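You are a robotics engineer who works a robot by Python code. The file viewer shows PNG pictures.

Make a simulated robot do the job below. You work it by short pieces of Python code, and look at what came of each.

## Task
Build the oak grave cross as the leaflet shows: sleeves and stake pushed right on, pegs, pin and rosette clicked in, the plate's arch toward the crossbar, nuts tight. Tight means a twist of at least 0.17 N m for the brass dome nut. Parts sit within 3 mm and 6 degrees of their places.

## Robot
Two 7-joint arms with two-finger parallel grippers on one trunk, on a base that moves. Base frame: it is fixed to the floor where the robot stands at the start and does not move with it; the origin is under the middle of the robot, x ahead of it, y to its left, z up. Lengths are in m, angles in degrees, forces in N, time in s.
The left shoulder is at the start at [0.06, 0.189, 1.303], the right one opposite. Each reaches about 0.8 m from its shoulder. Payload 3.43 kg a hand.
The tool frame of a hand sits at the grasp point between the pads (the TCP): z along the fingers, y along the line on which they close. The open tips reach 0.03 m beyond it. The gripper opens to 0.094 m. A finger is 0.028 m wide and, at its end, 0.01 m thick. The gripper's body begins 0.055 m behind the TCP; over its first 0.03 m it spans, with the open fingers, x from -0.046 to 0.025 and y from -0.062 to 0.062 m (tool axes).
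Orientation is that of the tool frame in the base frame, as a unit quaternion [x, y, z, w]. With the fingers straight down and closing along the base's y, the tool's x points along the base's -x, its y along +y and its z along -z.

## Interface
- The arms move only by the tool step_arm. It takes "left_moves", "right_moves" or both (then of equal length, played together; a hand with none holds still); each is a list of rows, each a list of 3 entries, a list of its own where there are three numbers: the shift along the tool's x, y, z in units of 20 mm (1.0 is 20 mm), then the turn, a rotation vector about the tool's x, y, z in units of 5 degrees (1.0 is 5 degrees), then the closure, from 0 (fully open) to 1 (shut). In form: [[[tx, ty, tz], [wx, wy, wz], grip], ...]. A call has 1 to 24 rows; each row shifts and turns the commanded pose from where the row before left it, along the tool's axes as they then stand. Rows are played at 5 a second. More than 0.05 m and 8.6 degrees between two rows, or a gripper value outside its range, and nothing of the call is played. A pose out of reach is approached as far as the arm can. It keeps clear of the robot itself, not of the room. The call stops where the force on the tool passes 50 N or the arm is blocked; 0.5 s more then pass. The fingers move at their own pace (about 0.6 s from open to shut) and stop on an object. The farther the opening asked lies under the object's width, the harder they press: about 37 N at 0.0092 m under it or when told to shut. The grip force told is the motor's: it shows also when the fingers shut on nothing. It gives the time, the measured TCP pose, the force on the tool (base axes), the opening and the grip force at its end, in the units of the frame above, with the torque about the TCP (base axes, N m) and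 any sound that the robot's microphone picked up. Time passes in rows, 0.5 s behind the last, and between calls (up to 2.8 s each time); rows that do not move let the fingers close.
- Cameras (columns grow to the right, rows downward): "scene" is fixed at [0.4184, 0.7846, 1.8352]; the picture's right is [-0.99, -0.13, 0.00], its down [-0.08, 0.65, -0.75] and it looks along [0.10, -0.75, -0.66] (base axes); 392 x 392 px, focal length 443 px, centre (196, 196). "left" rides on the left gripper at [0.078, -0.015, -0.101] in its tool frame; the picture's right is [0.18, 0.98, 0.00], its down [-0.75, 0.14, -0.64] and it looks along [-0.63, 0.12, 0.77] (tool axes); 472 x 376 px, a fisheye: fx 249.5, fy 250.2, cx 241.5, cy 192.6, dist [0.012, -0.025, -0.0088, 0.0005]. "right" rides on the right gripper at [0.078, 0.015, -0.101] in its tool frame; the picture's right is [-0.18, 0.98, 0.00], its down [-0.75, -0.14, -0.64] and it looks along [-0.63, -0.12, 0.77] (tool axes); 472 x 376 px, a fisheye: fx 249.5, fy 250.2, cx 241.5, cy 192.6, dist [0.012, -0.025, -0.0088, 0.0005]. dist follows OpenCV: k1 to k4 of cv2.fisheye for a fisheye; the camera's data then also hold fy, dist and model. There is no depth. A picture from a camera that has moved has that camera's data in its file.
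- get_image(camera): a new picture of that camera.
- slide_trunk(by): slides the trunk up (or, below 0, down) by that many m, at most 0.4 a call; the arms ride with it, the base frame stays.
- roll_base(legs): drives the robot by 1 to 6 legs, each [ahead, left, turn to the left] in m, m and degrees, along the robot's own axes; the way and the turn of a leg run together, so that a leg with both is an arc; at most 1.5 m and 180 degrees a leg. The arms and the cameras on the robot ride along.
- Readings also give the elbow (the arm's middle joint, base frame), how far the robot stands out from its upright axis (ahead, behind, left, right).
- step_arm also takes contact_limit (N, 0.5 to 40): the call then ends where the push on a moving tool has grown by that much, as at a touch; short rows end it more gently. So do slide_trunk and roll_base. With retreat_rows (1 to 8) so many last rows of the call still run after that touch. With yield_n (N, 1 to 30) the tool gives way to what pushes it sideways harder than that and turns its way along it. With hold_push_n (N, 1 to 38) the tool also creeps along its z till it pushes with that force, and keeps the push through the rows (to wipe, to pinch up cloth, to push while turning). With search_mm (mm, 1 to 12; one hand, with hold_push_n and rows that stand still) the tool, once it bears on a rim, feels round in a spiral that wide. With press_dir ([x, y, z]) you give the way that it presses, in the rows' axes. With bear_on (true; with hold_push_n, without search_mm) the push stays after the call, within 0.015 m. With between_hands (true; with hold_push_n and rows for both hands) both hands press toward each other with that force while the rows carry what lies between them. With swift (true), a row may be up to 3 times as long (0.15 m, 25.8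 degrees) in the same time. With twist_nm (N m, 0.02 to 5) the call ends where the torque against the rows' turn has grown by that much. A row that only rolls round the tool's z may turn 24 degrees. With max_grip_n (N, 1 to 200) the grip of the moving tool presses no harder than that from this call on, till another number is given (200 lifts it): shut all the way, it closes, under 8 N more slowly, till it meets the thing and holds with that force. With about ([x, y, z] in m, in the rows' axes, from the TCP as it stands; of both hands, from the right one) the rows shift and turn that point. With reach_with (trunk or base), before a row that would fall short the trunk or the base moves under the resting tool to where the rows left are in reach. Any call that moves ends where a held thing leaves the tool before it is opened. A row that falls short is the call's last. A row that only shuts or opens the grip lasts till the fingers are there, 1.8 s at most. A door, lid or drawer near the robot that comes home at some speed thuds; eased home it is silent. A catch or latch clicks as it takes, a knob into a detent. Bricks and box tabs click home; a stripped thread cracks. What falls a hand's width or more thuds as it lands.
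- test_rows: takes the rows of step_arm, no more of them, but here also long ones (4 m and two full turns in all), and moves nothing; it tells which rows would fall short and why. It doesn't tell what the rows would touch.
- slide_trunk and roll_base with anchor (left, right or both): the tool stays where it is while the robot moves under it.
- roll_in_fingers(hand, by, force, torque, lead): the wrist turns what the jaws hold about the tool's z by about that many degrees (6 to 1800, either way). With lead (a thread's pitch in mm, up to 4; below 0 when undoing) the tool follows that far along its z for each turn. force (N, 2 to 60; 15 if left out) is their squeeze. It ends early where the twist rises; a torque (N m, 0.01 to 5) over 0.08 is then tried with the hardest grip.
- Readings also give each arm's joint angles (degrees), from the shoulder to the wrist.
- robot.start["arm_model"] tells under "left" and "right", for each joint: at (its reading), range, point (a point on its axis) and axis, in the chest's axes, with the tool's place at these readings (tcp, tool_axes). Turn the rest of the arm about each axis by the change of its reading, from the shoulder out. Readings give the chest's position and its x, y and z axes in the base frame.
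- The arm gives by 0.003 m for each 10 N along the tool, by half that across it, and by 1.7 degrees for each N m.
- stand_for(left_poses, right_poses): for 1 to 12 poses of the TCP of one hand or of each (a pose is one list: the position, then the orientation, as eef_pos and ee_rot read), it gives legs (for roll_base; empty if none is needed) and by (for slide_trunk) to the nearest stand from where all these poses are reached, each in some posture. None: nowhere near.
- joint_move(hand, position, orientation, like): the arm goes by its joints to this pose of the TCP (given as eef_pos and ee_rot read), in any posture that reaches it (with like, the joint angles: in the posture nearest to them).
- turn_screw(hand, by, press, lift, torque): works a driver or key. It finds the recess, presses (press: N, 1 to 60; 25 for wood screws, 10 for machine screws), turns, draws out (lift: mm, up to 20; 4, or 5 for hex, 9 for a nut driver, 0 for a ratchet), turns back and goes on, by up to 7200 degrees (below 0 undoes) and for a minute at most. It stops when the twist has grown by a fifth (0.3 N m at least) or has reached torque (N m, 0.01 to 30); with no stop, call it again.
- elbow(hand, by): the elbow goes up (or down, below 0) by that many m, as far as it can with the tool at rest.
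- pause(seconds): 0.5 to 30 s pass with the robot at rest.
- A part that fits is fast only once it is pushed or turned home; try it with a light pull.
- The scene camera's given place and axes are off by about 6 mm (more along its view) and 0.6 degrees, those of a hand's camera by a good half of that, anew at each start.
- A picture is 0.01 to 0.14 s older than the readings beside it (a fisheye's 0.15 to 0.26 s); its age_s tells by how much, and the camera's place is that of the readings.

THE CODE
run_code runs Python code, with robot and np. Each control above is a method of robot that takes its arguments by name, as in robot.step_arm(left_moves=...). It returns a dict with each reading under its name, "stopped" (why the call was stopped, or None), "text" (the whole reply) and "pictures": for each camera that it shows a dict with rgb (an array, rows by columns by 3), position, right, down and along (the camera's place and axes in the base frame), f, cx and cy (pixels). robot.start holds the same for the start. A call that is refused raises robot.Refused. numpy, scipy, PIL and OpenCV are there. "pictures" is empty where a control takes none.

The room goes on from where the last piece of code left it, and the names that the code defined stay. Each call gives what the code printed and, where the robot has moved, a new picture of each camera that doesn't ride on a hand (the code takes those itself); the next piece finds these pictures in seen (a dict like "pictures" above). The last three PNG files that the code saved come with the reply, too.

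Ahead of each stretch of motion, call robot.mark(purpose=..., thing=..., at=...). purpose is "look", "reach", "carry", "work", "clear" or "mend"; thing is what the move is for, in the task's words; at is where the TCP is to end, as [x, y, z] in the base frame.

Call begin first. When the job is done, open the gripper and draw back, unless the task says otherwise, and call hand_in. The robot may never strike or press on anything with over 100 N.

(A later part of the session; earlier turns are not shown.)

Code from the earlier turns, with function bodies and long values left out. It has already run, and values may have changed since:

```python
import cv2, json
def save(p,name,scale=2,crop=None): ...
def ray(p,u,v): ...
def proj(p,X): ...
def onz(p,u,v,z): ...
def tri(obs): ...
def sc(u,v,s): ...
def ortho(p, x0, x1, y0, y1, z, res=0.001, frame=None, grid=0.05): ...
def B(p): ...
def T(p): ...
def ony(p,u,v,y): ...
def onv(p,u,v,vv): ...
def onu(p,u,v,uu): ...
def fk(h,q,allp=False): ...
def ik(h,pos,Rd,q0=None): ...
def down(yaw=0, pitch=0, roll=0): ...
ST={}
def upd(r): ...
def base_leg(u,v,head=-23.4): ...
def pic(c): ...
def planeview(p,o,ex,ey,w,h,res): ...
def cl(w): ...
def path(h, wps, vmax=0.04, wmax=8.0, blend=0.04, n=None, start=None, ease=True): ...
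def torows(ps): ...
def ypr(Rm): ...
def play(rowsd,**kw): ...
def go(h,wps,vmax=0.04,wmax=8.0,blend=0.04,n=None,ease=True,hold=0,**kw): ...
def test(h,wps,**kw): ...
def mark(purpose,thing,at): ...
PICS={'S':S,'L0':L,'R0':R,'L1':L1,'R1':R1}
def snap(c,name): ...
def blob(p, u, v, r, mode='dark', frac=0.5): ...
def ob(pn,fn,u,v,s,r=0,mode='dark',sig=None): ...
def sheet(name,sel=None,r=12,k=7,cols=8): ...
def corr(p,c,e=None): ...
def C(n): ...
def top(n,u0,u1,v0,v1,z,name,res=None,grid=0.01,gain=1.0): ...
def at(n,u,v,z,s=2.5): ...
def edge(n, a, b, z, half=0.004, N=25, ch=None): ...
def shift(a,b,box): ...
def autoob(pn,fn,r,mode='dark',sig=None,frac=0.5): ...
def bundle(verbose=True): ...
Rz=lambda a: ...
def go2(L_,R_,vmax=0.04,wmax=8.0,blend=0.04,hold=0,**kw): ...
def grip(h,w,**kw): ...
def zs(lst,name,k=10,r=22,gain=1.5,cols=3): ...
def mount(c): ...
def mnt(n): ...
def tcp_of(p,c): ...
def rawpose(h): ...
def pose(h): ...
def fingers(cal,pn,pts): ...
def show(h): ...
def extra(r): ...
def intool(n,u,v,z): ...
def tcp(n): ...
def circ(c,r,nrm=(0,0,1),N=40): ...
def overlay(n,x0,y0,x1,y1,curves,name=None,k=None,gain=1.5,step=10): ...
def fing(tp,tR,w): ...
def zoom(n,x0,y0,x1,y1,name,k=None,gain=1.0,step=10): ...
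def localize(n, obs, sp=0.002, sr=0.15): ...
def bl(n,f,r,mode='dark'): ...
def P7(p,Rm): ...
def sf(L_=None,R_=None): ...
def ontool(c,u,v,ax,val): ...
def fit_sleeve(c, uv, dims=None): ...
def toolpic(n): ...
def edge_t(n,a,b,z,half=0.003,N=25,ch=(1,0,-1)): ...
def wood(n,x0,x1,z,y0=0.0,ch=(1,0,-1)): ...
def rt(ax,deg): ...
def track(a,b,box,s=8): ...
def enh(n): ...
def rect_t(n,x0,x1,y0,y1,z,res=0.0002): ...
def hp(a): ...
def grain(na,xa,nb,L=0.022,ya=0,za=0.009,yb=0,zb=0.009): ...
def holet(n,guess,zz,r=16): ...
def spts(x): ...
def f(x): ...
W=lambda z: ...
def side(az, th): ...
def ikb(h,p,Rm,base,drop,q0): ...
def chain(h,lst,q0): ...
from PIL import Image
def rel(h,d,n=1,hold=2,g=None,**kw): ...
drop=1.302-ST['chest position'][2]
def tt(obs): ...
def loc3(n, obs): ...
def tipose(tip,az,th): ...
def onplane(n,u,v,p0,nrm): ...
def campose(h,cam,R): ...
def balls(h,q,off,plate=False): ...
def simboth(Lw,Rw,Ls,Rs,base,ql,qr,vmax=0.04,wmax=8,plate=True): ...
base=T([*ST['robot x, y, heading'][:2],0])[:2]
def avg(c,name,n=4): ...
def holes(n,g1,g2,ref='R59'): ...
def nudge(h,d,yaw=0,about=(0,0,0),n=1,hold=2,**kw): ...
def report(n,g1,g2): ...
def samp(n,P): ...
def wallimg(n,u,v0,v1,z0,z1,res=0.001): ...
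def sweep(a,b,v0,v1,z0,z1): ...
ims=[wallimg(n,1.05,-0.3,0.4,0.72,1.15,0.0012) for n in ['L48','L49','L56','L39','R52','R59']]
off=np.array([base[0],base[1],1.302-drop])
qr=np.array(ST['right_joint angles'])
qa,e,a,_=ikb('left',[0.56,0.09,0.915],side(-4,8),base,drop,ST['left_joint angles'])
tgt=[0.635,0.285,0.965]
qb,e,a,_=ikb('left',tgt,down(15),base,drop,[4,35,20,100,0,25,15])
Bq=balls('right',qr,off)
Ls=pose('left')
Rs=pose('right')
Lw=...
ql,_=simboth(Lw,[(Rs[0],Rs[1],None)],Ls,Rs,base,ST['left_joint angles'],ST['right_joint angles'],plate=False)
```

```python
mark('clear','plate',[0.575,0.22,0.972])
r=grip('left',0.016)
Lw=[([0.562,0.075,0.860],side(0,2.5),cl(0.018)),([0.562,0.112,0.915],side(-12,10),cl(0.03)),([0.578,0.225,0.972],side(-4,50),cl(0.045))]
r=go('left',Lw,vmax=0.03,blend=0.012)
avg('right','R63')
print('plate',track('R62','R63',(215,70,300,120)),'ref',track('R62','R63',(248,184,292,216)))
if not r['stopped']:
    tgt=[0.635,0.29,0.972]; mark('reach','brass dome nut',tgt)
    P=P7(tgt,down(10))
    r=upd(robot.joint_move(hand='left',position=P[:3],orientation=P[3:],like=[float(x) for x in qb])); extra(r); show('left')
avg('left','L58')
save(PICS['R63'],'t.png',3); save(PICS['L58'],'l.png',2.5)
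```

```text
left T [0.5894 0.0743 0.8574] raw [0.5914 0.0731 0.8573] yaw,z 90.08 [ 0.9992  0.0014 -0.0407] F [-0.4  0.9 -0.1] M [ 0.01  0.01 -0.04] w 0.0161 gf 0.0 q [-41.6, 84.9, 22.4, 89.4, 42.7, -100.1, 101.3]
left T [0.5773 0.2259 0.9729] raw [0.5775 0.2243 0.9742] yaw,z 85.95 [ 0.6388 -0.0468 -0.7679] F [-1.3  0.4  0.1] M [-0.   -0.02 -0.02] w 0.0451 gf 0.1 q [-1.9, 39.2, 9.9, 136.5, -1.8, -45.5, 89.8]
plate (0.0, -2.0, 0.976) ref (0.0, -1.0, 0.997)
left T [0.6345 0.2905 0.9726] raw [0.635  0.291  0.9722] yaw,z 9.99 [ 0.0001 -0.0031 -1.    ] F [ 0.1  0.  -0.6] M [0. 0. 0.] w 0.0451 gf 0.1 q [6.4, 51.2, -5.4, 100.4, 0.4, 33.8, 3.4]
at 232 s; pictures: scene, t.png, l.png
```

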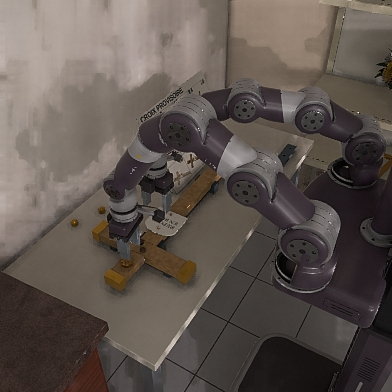

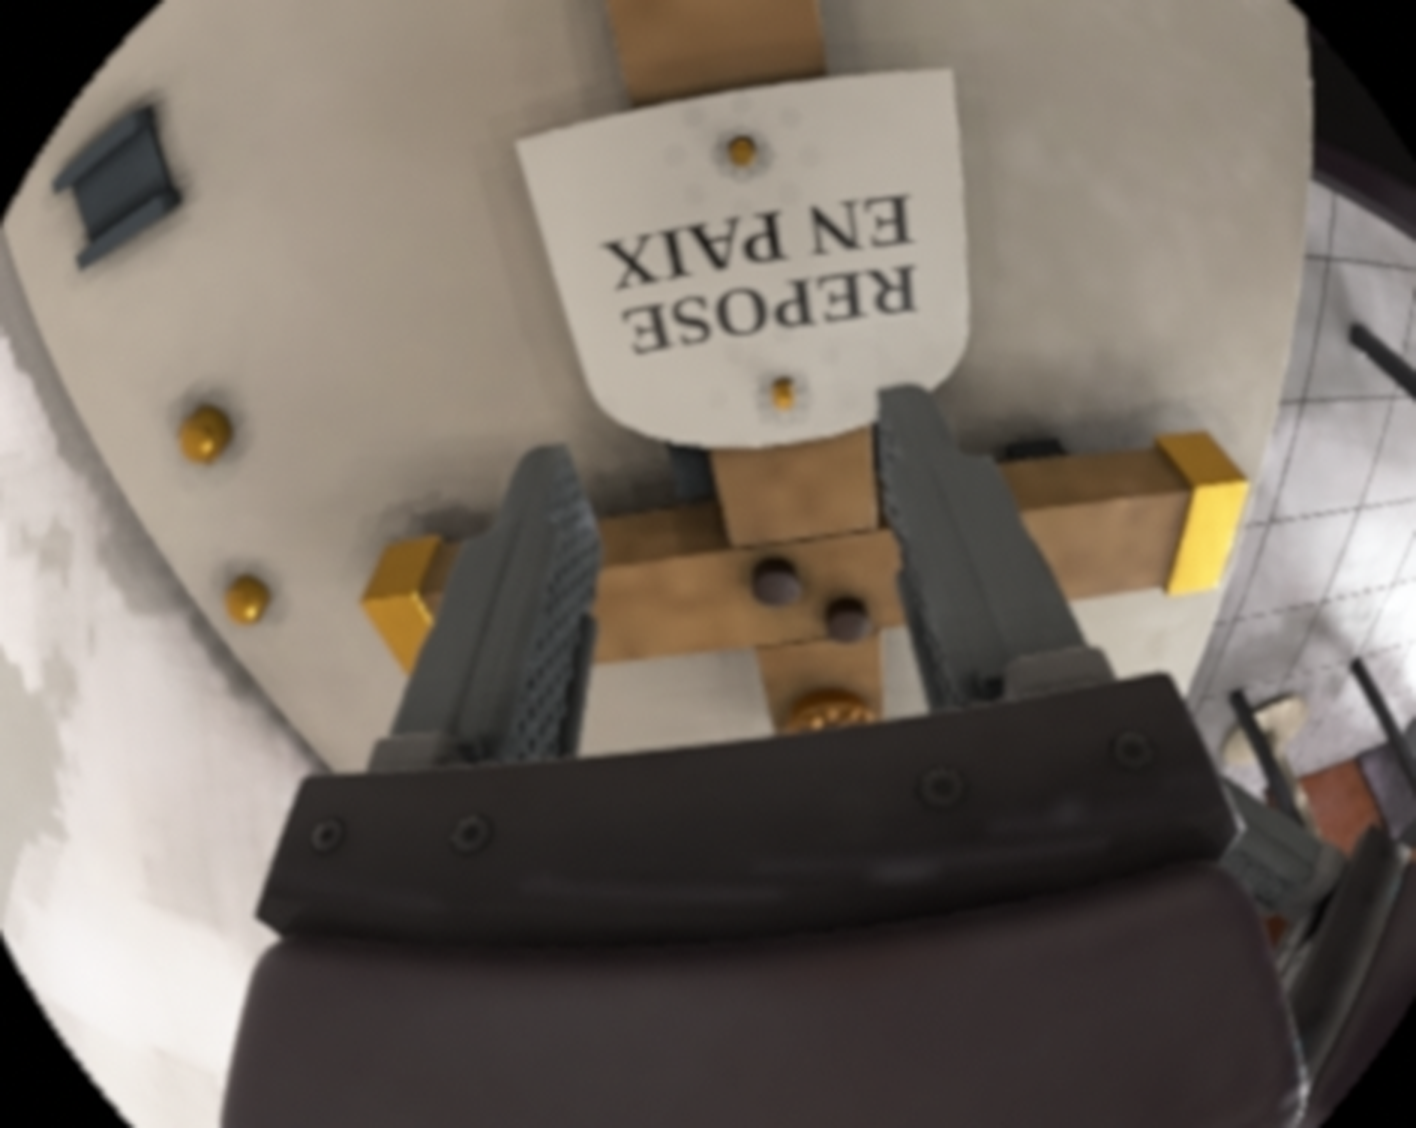

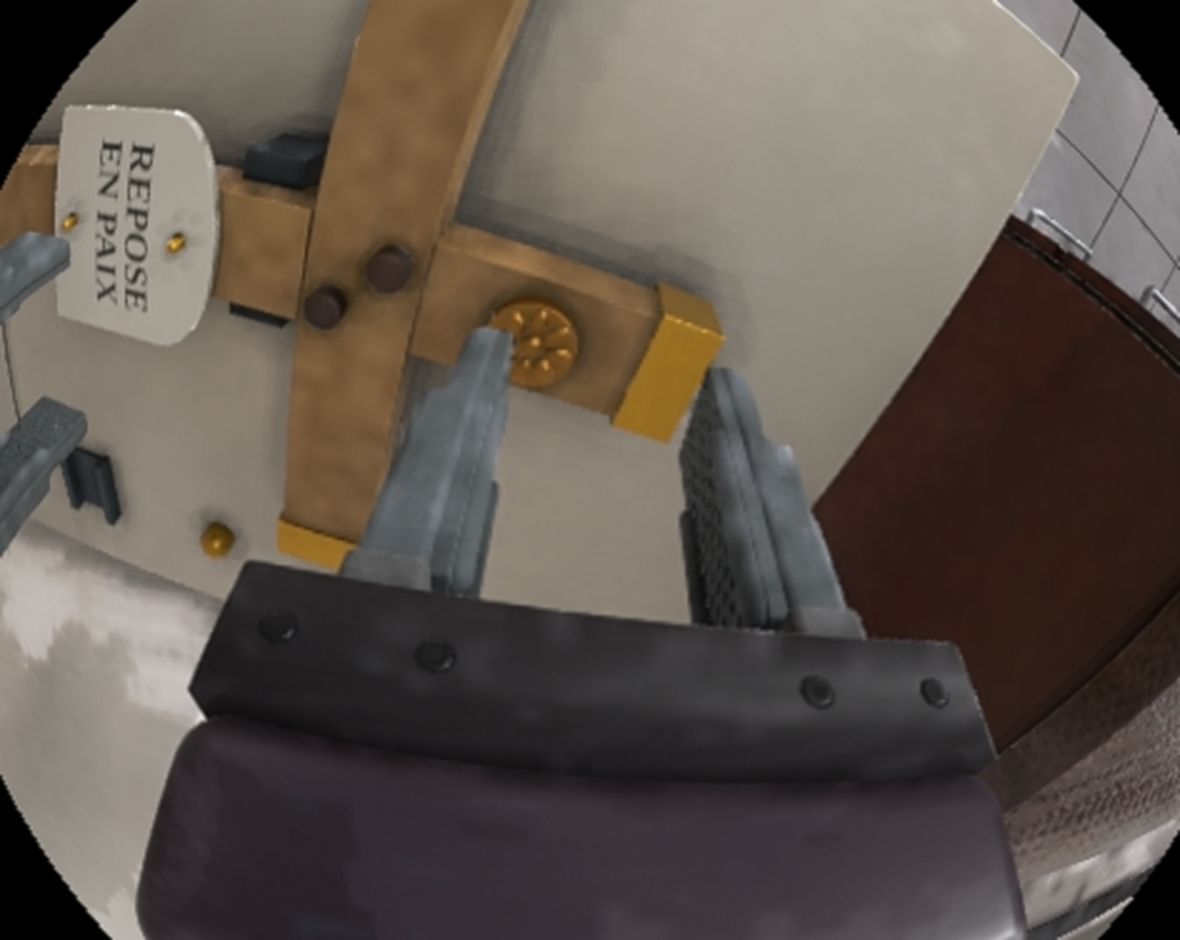

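```python
mark('reach','brass dome nut',[0.90,0.15,0.953])
leg=base_leg(0.352,0.115); print(leg)
r=upd(robot.roll_base(legs=[leg])); extra(r); show('left'); show('right'); base=T([*ST['robot x, y, heading'][:2],0])[:2]; print(base,ST['robot x, y, heading'])
avg('right','R64'); avg('left','L59')
save(PICS['R64'],'t.png',2.5); save(PICS['L59'],'l.png',2.5)
```

```text
[0.21824475462322493, 0.0610235828491844, 0.40000000000000213]
left T [0.8519 0.354  0.9698] raw [0.8517 0.3537 0.9711] yaw,z 10.51 [-0.0011 -0.0047 -1.    ] F [-0.1  0.3 -0.4] M [ 0.01  0.02 -0.02] w 0.0451 gf 0.0 q [6.4, 51.4, -5.4, 100.2, 0.4, 33.8, 3.6]
right T [0.9017 0.1604 0.9518] raw [0.9004 0.1613 0.9512] yaw,z 90.48 [ 0.0028  0.033  -0.9995] F [-0.2  0.   0.5] M [0. 0. 0.] w 0.06 gf 0.2 q [-24.8, 60.9, 10.3, 56.2, 2.1, 51.6, -66.9]
[0.3459 0.1187] [0.3646, -0.0284, -23.2]
at 234 s; pictures: scene, t.png, l.png
```

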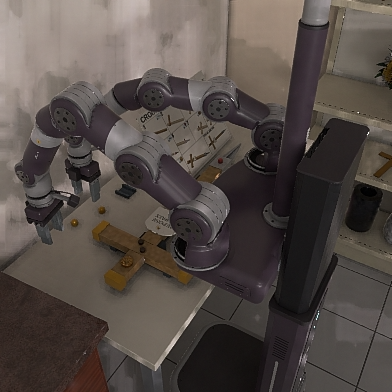

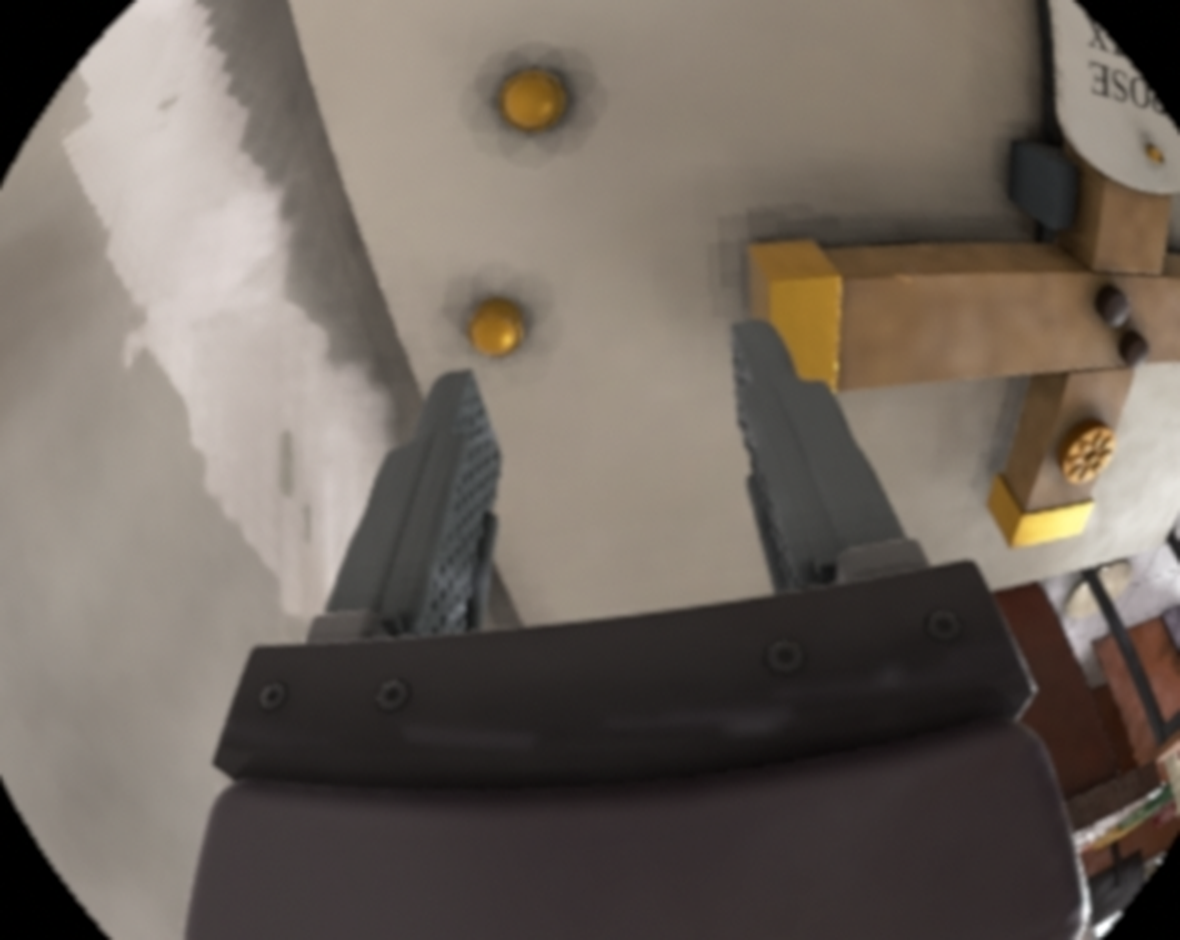

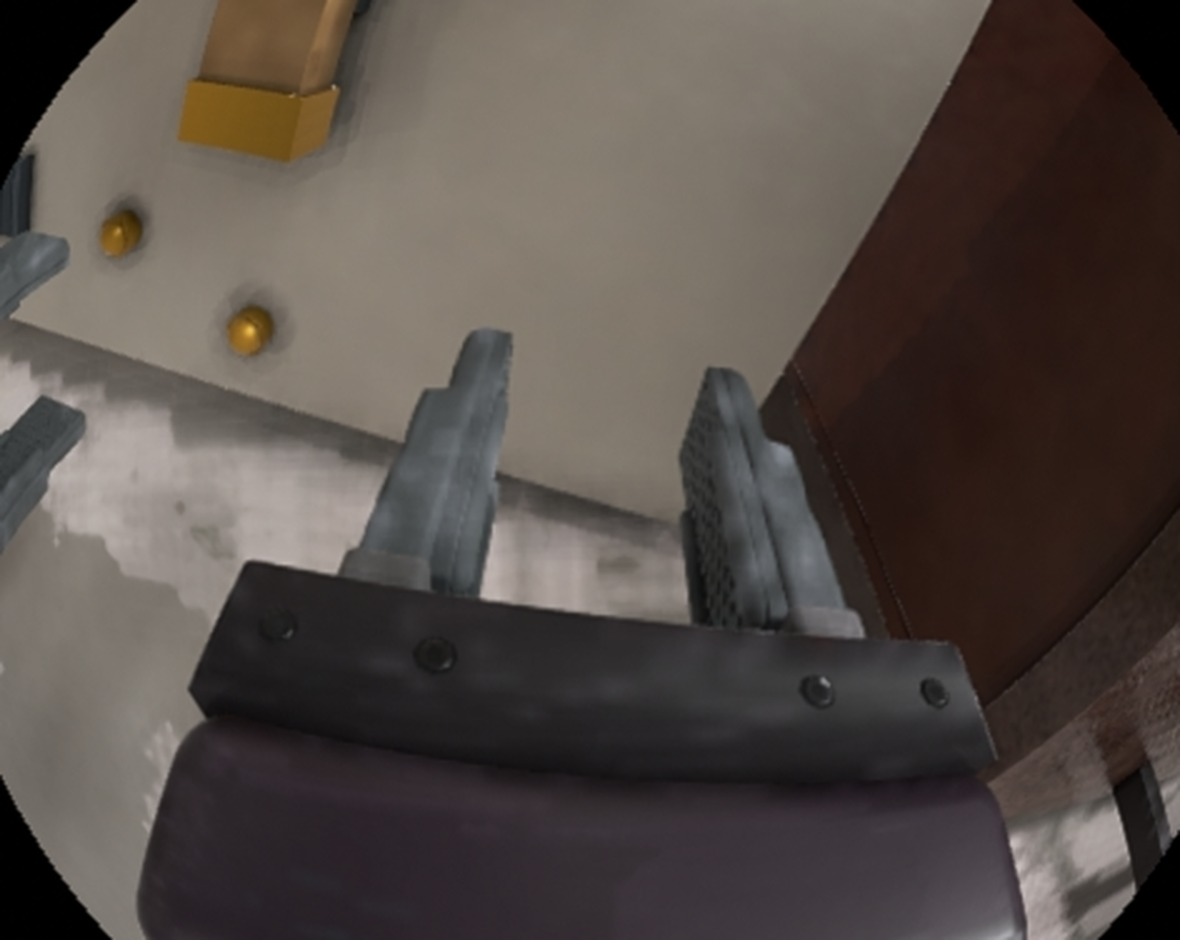

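```python
def nutcurves(c,z0=0.7995,r=0.011,h=0.013,rd=0.009,hd=0.008):
    cs=[circ([c[0],c[1],z0],r),circ([c[0],c[1],z0+h],r)]
    for a in (0,30,60,80): cs.append(circ([c[0],c[1],z0+h+hd*np.sin(np.radians(a))],rd*np.cos(np.radians(a))))
    return cs
n2r=blob(PICS['R64'],213,40,20,'yellow'); n1r=blob(PICS['R64'],198,131,18,'yellow'); n2l=blob(PICS['L59'],48,93,16,'yellow'); n1l=blob(PICS['L59'],100,132,16,'yellow')
print(tt([('R64',*n2r),('L59',*n2l)]),tt([('R64',*n1r),('L59',*n1l)]))
print([np.round(T(onz(C(n),*x,0.808)),4) for n,x in (('R64',n2r),('R64',n1r),('L59',n2l),('L59',n1l))])
a=zoom('L49',292,195,352,255,None,k=10,gain=1.7); b=overlay('L49',292,195,352,255,nutcurves([0.9139,0.1037]),k=10,gain=1.7)
c=zoom('L56',240,112,270,142,None,k=20,gain=1.3,step=5); d=zoom('L52',370,235,430,295,None,k=10,gain=1.7)
Image.fromarray(np.concatenate([np.concatenate([a,b],1),np.concatenate([c,d],1)],0)).save('t.png')
```

```text
(array([0.9177, 0.1024, 0.803 ]), [[1.2, -0.8], [0.1, 0.9]]) (array([0.9557, 0.1952, 0.8035]), [[0.8, -0.7], [0.1, 0.9]])
[array([0.9183, 0.1024, 0.808 ]), array([0.9556, 0.1937, 0.808 ]), array([0.9137, 0.1063, 0.808 ]), array([0.9514, 0.1973, 0.808 ])]
at 234 s; pictures: t.png
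```

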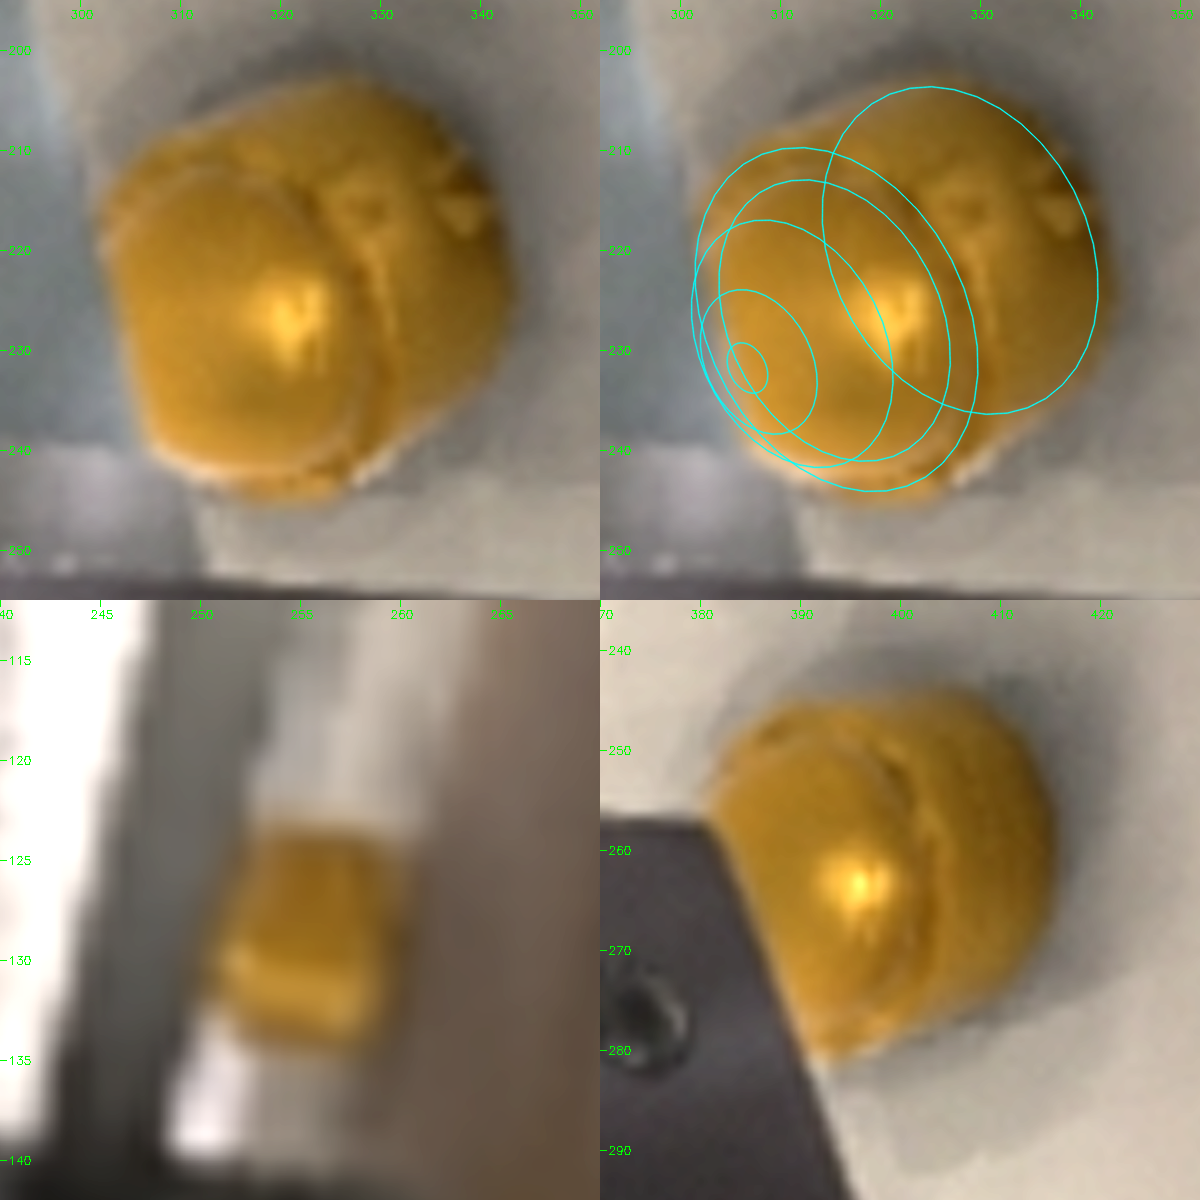

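```python
mark('reach','brass dome nut',[0.9175,0.1025,0.8345])
r=go('right',[([0.9165,0.106,0.885],down(76),cl(0.042)),([0.9172,0.1025,0.860],down(75),cl(0.04))],vmax=0.03,hold=2)
avg('right','R65')
overlay('R65',180,90,310,200,nutcurves([0.9175,0.1025],r=0.0118,h=0.012,rd=0.01,hd=0.006)[:2],'t.png')
```

```text
right T [0.9158 0.1016 0.8611] raw [0.9152 0.1035 0.86  ] yaw,z 75.08 [-0.0032  0.0029 -1.    ] F [-0.5  0.7  0. ] M [-0.02  0.01 -0.02] w 0.0408 gf 0.0 q [-19.1, 72.5, 11.4, 49.9, 0.2, 46.2, -56.1]
at 236 s; pictures: scene, t.png
```

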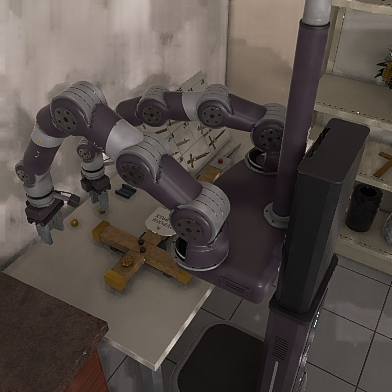

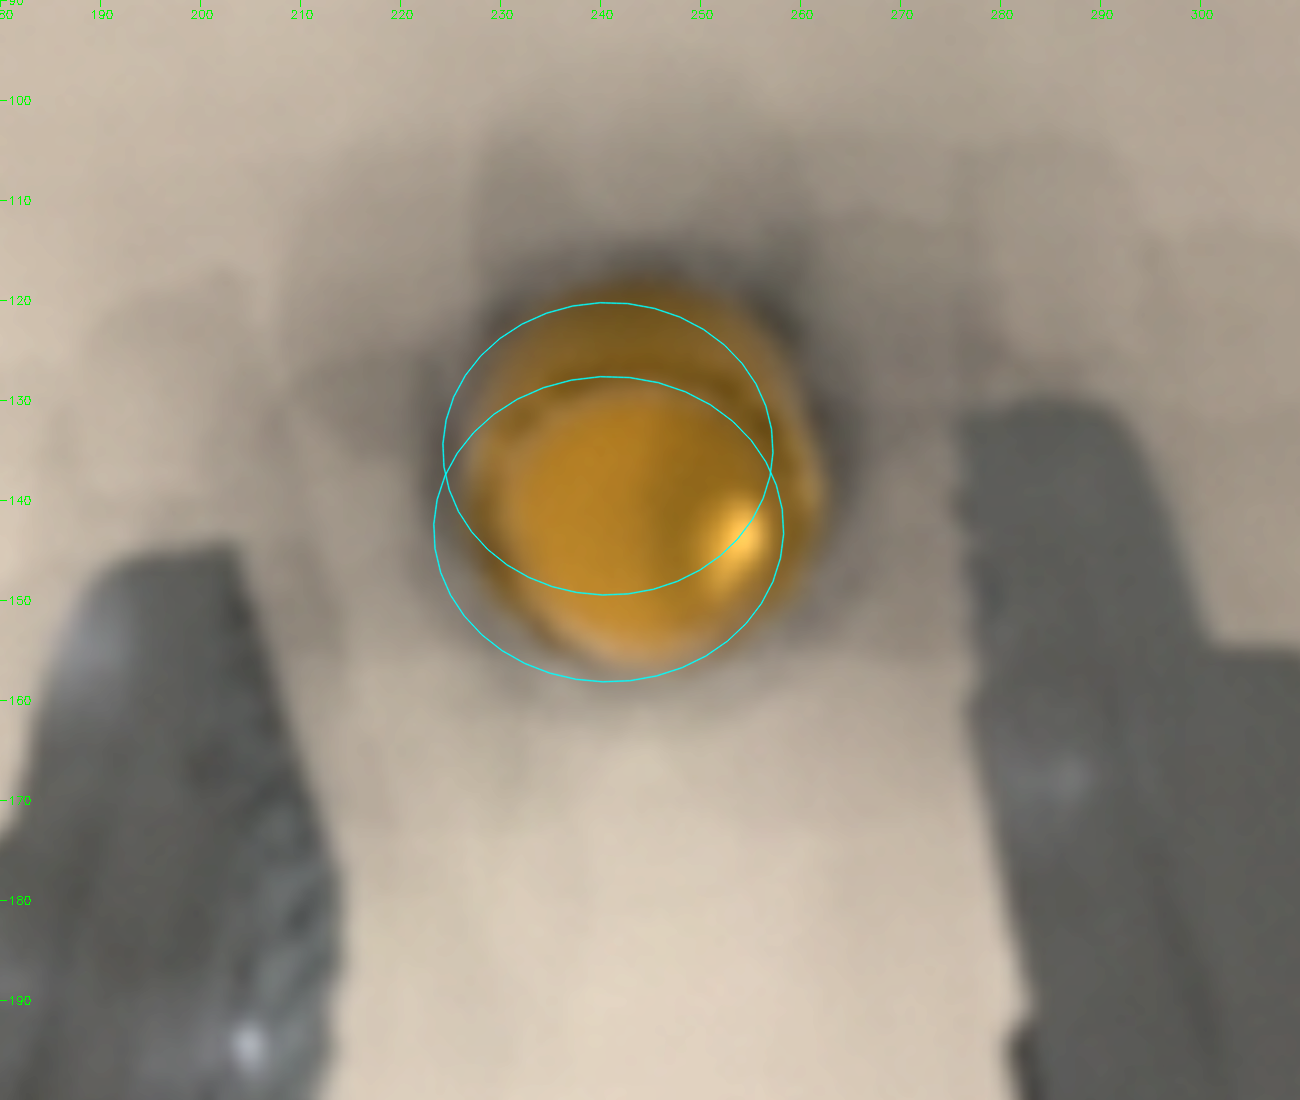

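```python
X=T(onz(C('R65'),244.2,141.4,0.8115)); p,R=pose('right'); print(np.round(X,4),np.round(R.T@(X-p),4))
r=go('right',[([X[0],X[1],0.8347],down(75),cl(0.036))],vmax=0.012,hold=2,contact_limit=5)
avg('right','R66')
p,R=pose('right')
overlay('R66',180,100,310,210,nutcurves(p[:2],r=0.0118,h=0.012,rd=0.01,hd=0.006)[:2],'t.png')
```

```text
[0.9148 0.1021 0.8115] [-0.0002  0.001   0.0496]
right T [0.9149 0.1021 0.8347] raw [0.915  0.1034 0.8337] yaw,z 75.11 [ 0.0039 -0.004  -1.    ] F [ 0.1 -0.4 -0.9] M [-0.01  0.01 -0.01] w 0.0358 gf 0.0 q [-19.3, 77.1, 10.9, 46.8, -0.4, 45.0, -55.3]
at 237 s; pictures: scene, t.png
```

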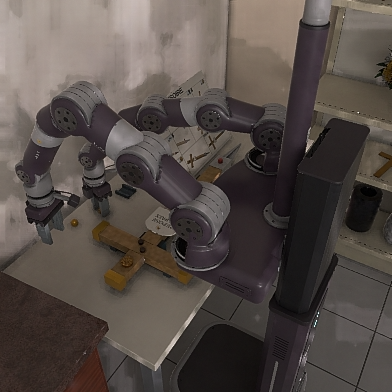

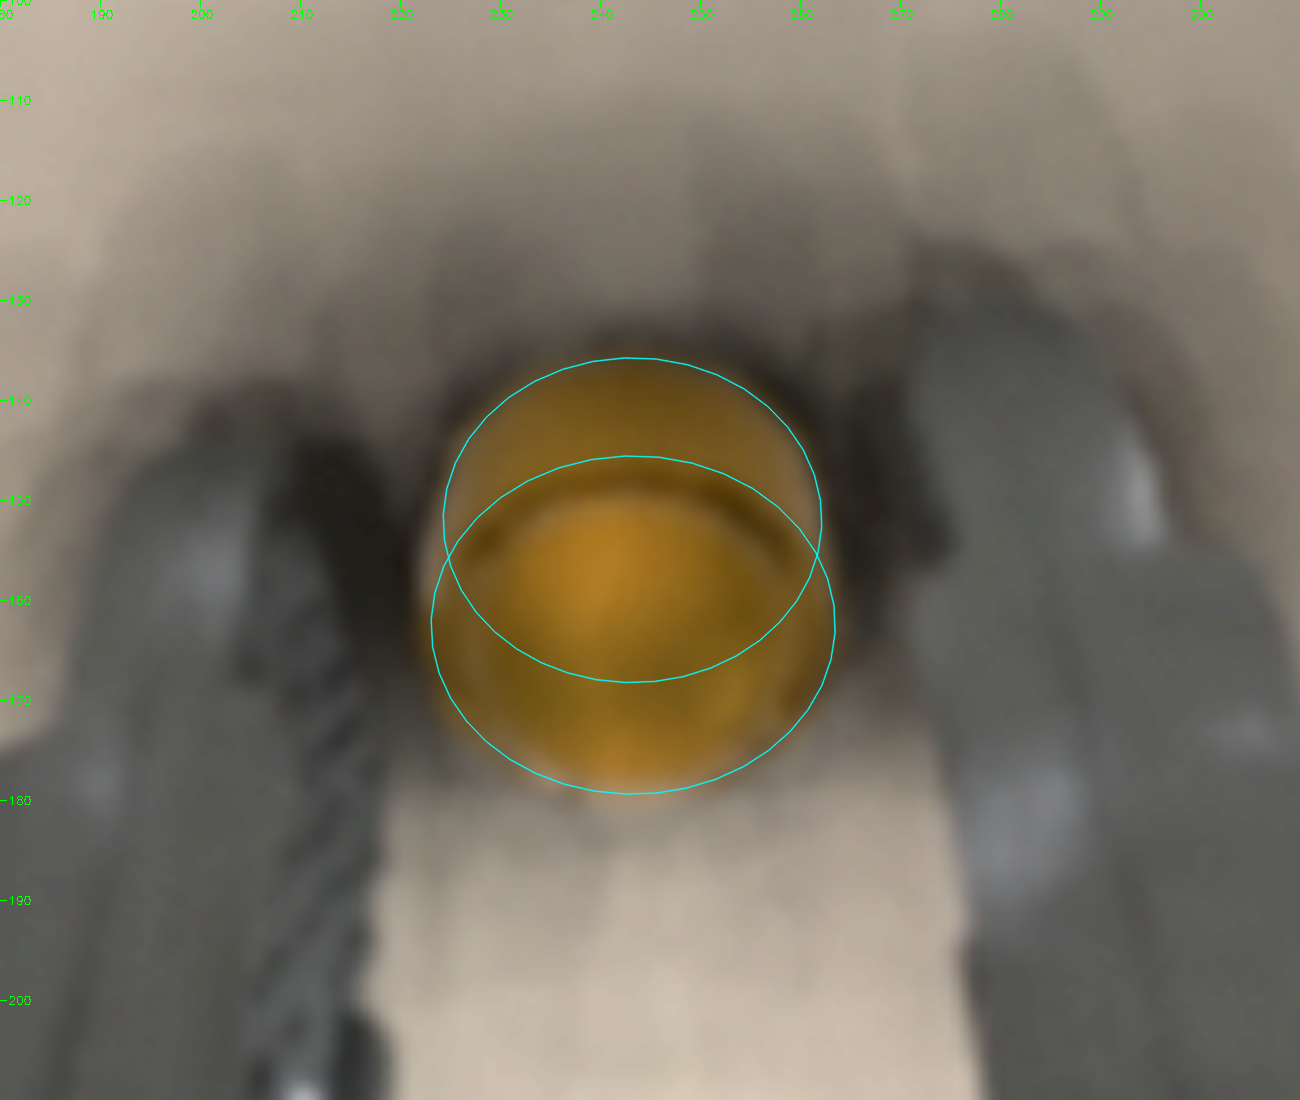

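```python
r=grip('right',None)
avg('right','R67'); NUTZ_R=pose('right')[0][2]-0.7995; print('nut bottom in tool z',NUTZ_R)
Rw=[([0.912,0.10,0.885],down(75),None),([0.79,0.046,0.915],down(75),None)]
Lw=[([0.90,0.30,0.945],down(6),cl(0.042)),([0.949,0.202,0.885],down(0),cl(0.04)),([0.9515,0.197,0.860],down(0),cl(0.04))]
ql,qr=simboth(Lw,Rw,pose('left'),pose('right'),base,ST['left_joint angles'],ST['right_joint angles'],vmax=0.03,plate=False)
n=max(len(path('left',Lw,0.03)),len(path('right',Rw,0.03)))-1
print(robot.test_rows(left_moves=torows(path('left',Lw,0.03,n=n)),right_moves=torows(path('right',Rw,0.03,n=n)))['text'])
p,R=pose('right')
overlay('R67',180,100,310,210,nutcurves(p[:2],r=0.012,h=0.012,rd=0.01,hd=0.006)[:2],'t.png')
```

```text
right T [0.9145 0.1019 0.8348] raw [0.9147 0.1034 0.8338] yaw,z 75.11 [ 0.0028 -0.0047 -1.    ] F [ 0.7 -0.1  0.1] M [ 0.03 -0.01  0.02] w 0.0223 gf 36.6 q [-19.3, 77.0, 10.9, 46.8, -0.5, 45.1, -55.3]
nut bottom in tool z 0.03526219199456382
[ 6. 52. -6. 99.  0. 35.  4.] [-19.  79.   9.  45.  -0.  47. -56.] err 0.0 0.0 d 0.144 27 21
[ 5. 54. -6. 97.  0. 36.  5.] [-19.  77.  10.  46.  -0.  47. -56.] err 0.0 0.0 d 0.134 27 21
[ 3. 57. -7. 93.  0. 37.  6.] [-18.  73.  11.  49.  -0.  47. -57.] err 0.0 0.0 d 0.117 27 22
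[ 0. 61. -7. 88. -0. 39.  7.] [-18.  69.  12.  53.   0.  46. -57.] err 0.0 0.0 d 0.099 27 23
[-2. 64. -8. 83. -0. 41.  8.] [-18.  63.  15.  59.   0.  43. -57.] err 0.0 0.0 d 0.086 27 24
[-4. 68. -9. 78. -0. 43.  9.] [-18.  58.  18.  66.   0.  39. -57.] err 0.0 0.0 d 0.081 27 25
[ -6.  72. -10.  73.  -0.  45.  10.] [-18.  53.  21.  71.   0.  35. -58.] err 0.0 0.0 d 0.076 27 27
[ -9.  77. -11.  66.  -0.  47.  10.] [-17.  48.  24.  77.   0.  31. -58.] err 0.0 0.0 d 0.069 36 29
[-11.  82. -12.  59.  -0.  51.  11.] [-17.  44.  26.  82.   0.  28. -58.] err 0.0 0.0 d 0.066 36 27
[-11.  87. -12.  53.  -0.  53.  11.] [-17.  40.  28.  86.   0.  26. -59.] err 0.0 0.0 d 0.072 36 27
[-12.  90. -12.  50.  -0.  53.  12.] [-17.  39.  29.  89.   0.  24. -59.] err 0.0 0.0 d 0.080 36 27
every row is in reach
at 238 s; pictures: scene, t.png
```

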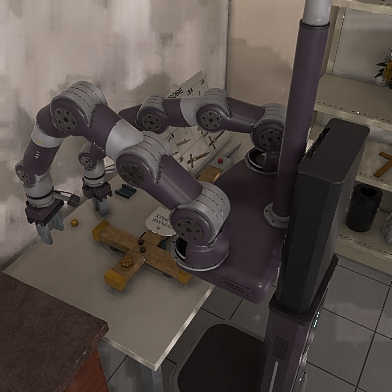

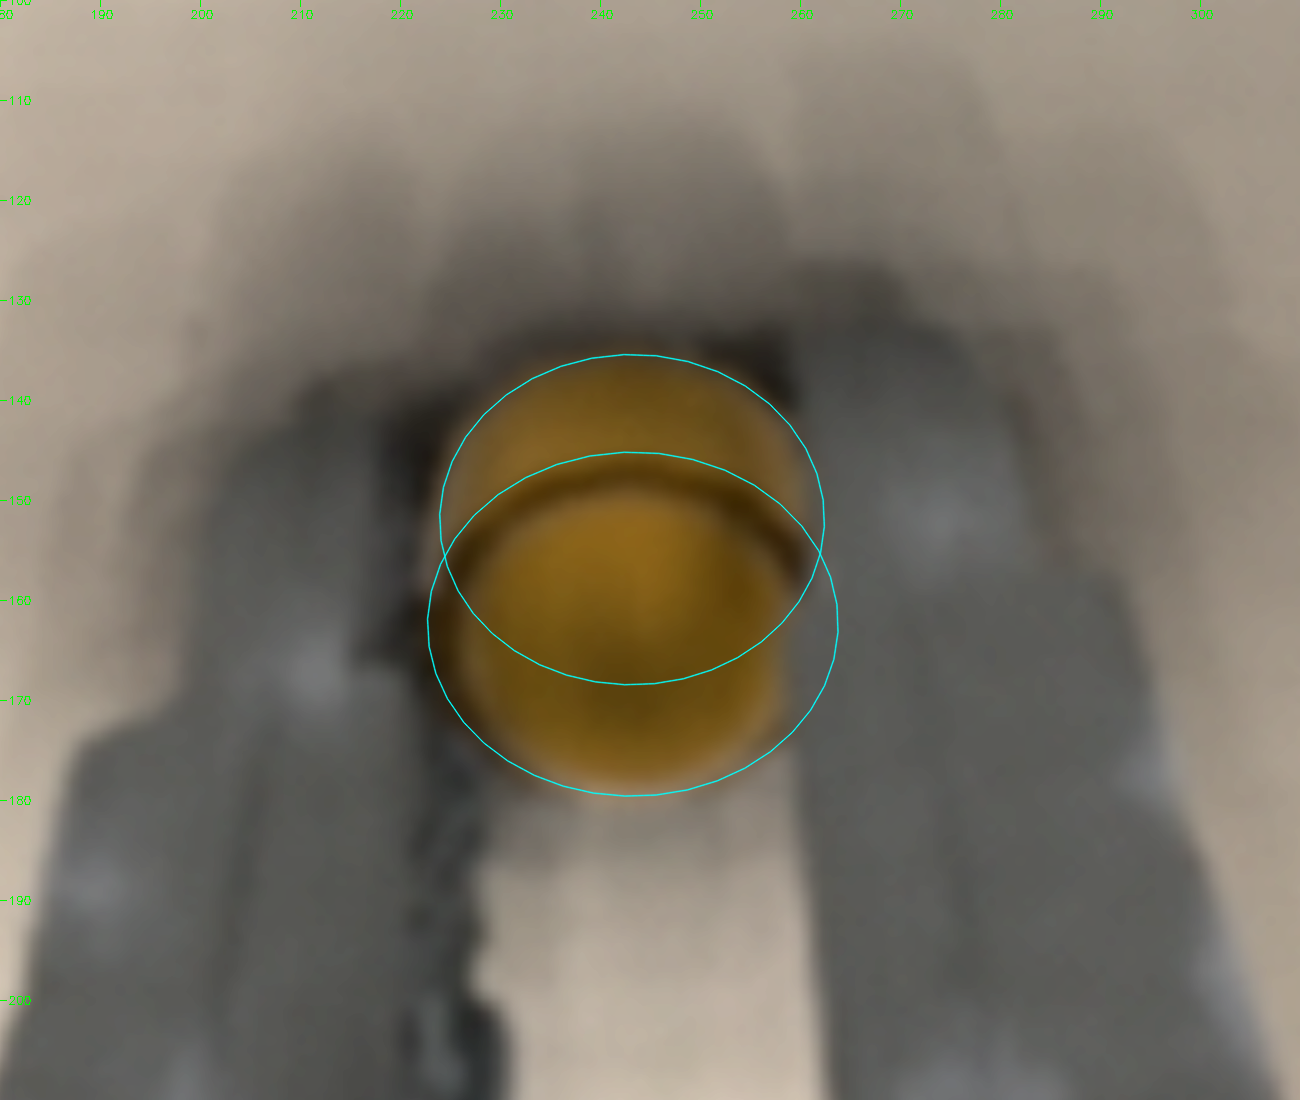

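```python
mark('carry','brass dome nut',[0.79,0.046,0.915])
r=go2(Lw,Rw,vmax=0.03,hold=2)
avg('right','R68'); avg('left','L60')
print('nut in right',track('R67','R68',(226,148,260,180)))
overlay('L60',180,90,310,200,nutcurves([0.9515,0.197],r=0.012,h=0.012)[:2],'l.png')
save(PICS['R68'],'t.png',2)
```

```text
left T [0.951  0.1971 0.8594] raw [0.9511 0.1958 0.8597] yaw,z 0.17 [-0.0013  0.0043 -1.    ] F [-0.2  0.2  0.3] M [ 0.01 -0.02 -0.02] w 0.0404 gf 0.1 q [-11.5, 86.4, -10.3, 53.6, -0.1, 50.2, 11.7]
right T [0.7901 0.0475 0.9132] raw [0.7894 0.0492 0.9141] yaw,z 75.05 [-0.0007  0.0034 -1.    ] F [-0.2  0.4 -1.2] M [ 0.04 -0.01 -0.02] w 0.0223 gf 36.8 q [-17.7, 37.3, 30.3, 89.1, 0.2, 23.1, -57.4]
nut in right (0.0, 0.25, 0.863)
at 241 s; pictures: scene, l.png, t.png
```

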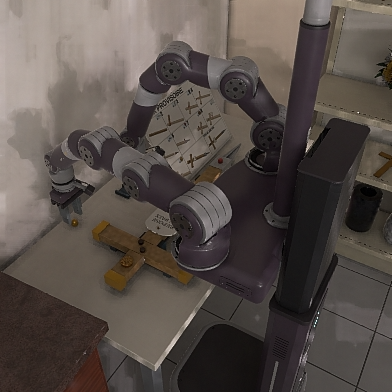

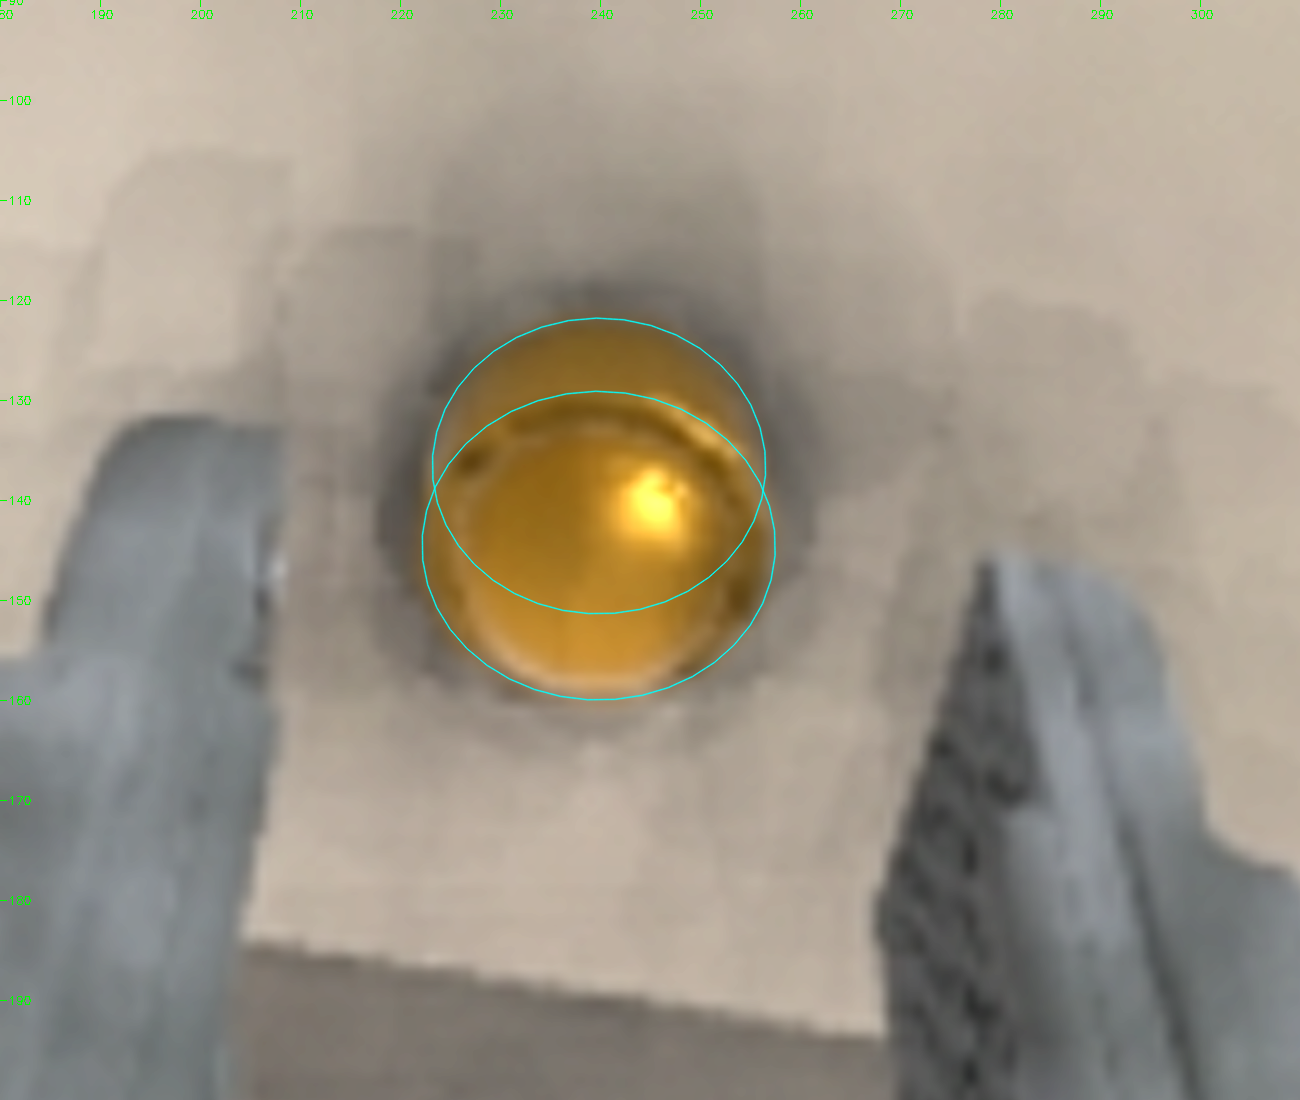

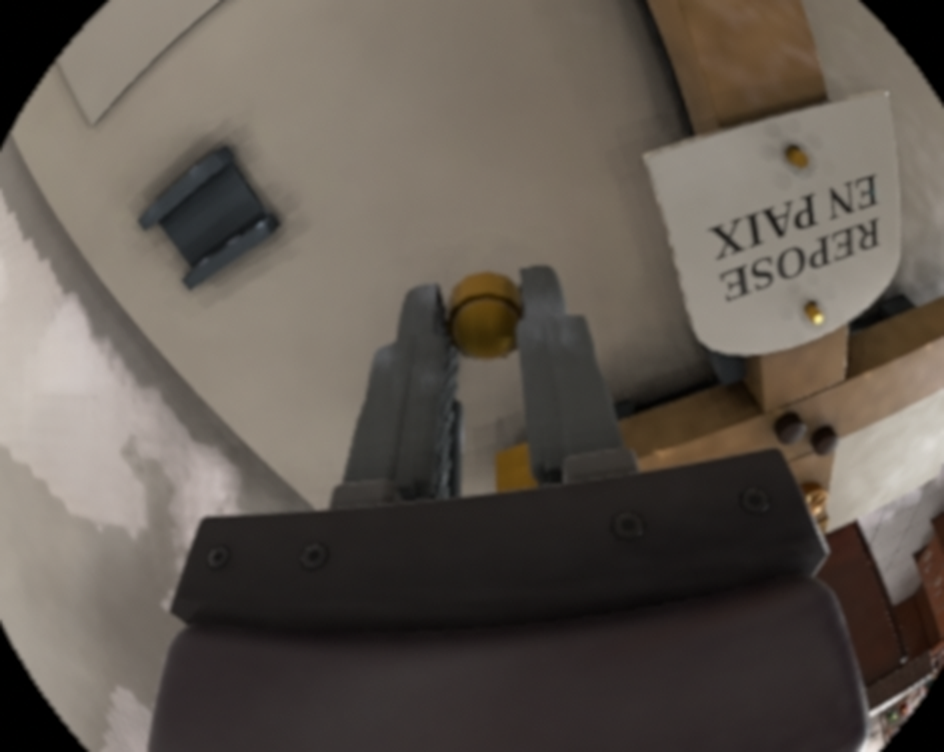

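```python
mark('reach','brass dome nut',[0.9512,0.1967,0.8347])
r=go('left',[([0.9512,0.1967,0.8347],down(0),cl(0.036))],vmax=0.012,hold=2,contact_limit=5)
avg('left','L61'); p,R=pose('left')
overlay('L61',180,100,310,210,nutcurves(p[:2],r=0.012,h=0.012)[:2],'l.png')
```

```text
left T [0.9523 0.1969 0.8339] raw [0.9542 0.1945 0.8347] yaw,z -0.21 [-0.0033 -0.005  -1.    ] F [-0.   0.1 -0.3] M [0.   0.   0.01] w 0.0363 gf 0.1 q [-11.5, 91.1, -10.2, 48.5, 0.4, 50.5, 10.8]
at 243 s; pictures: scene, l.png
```

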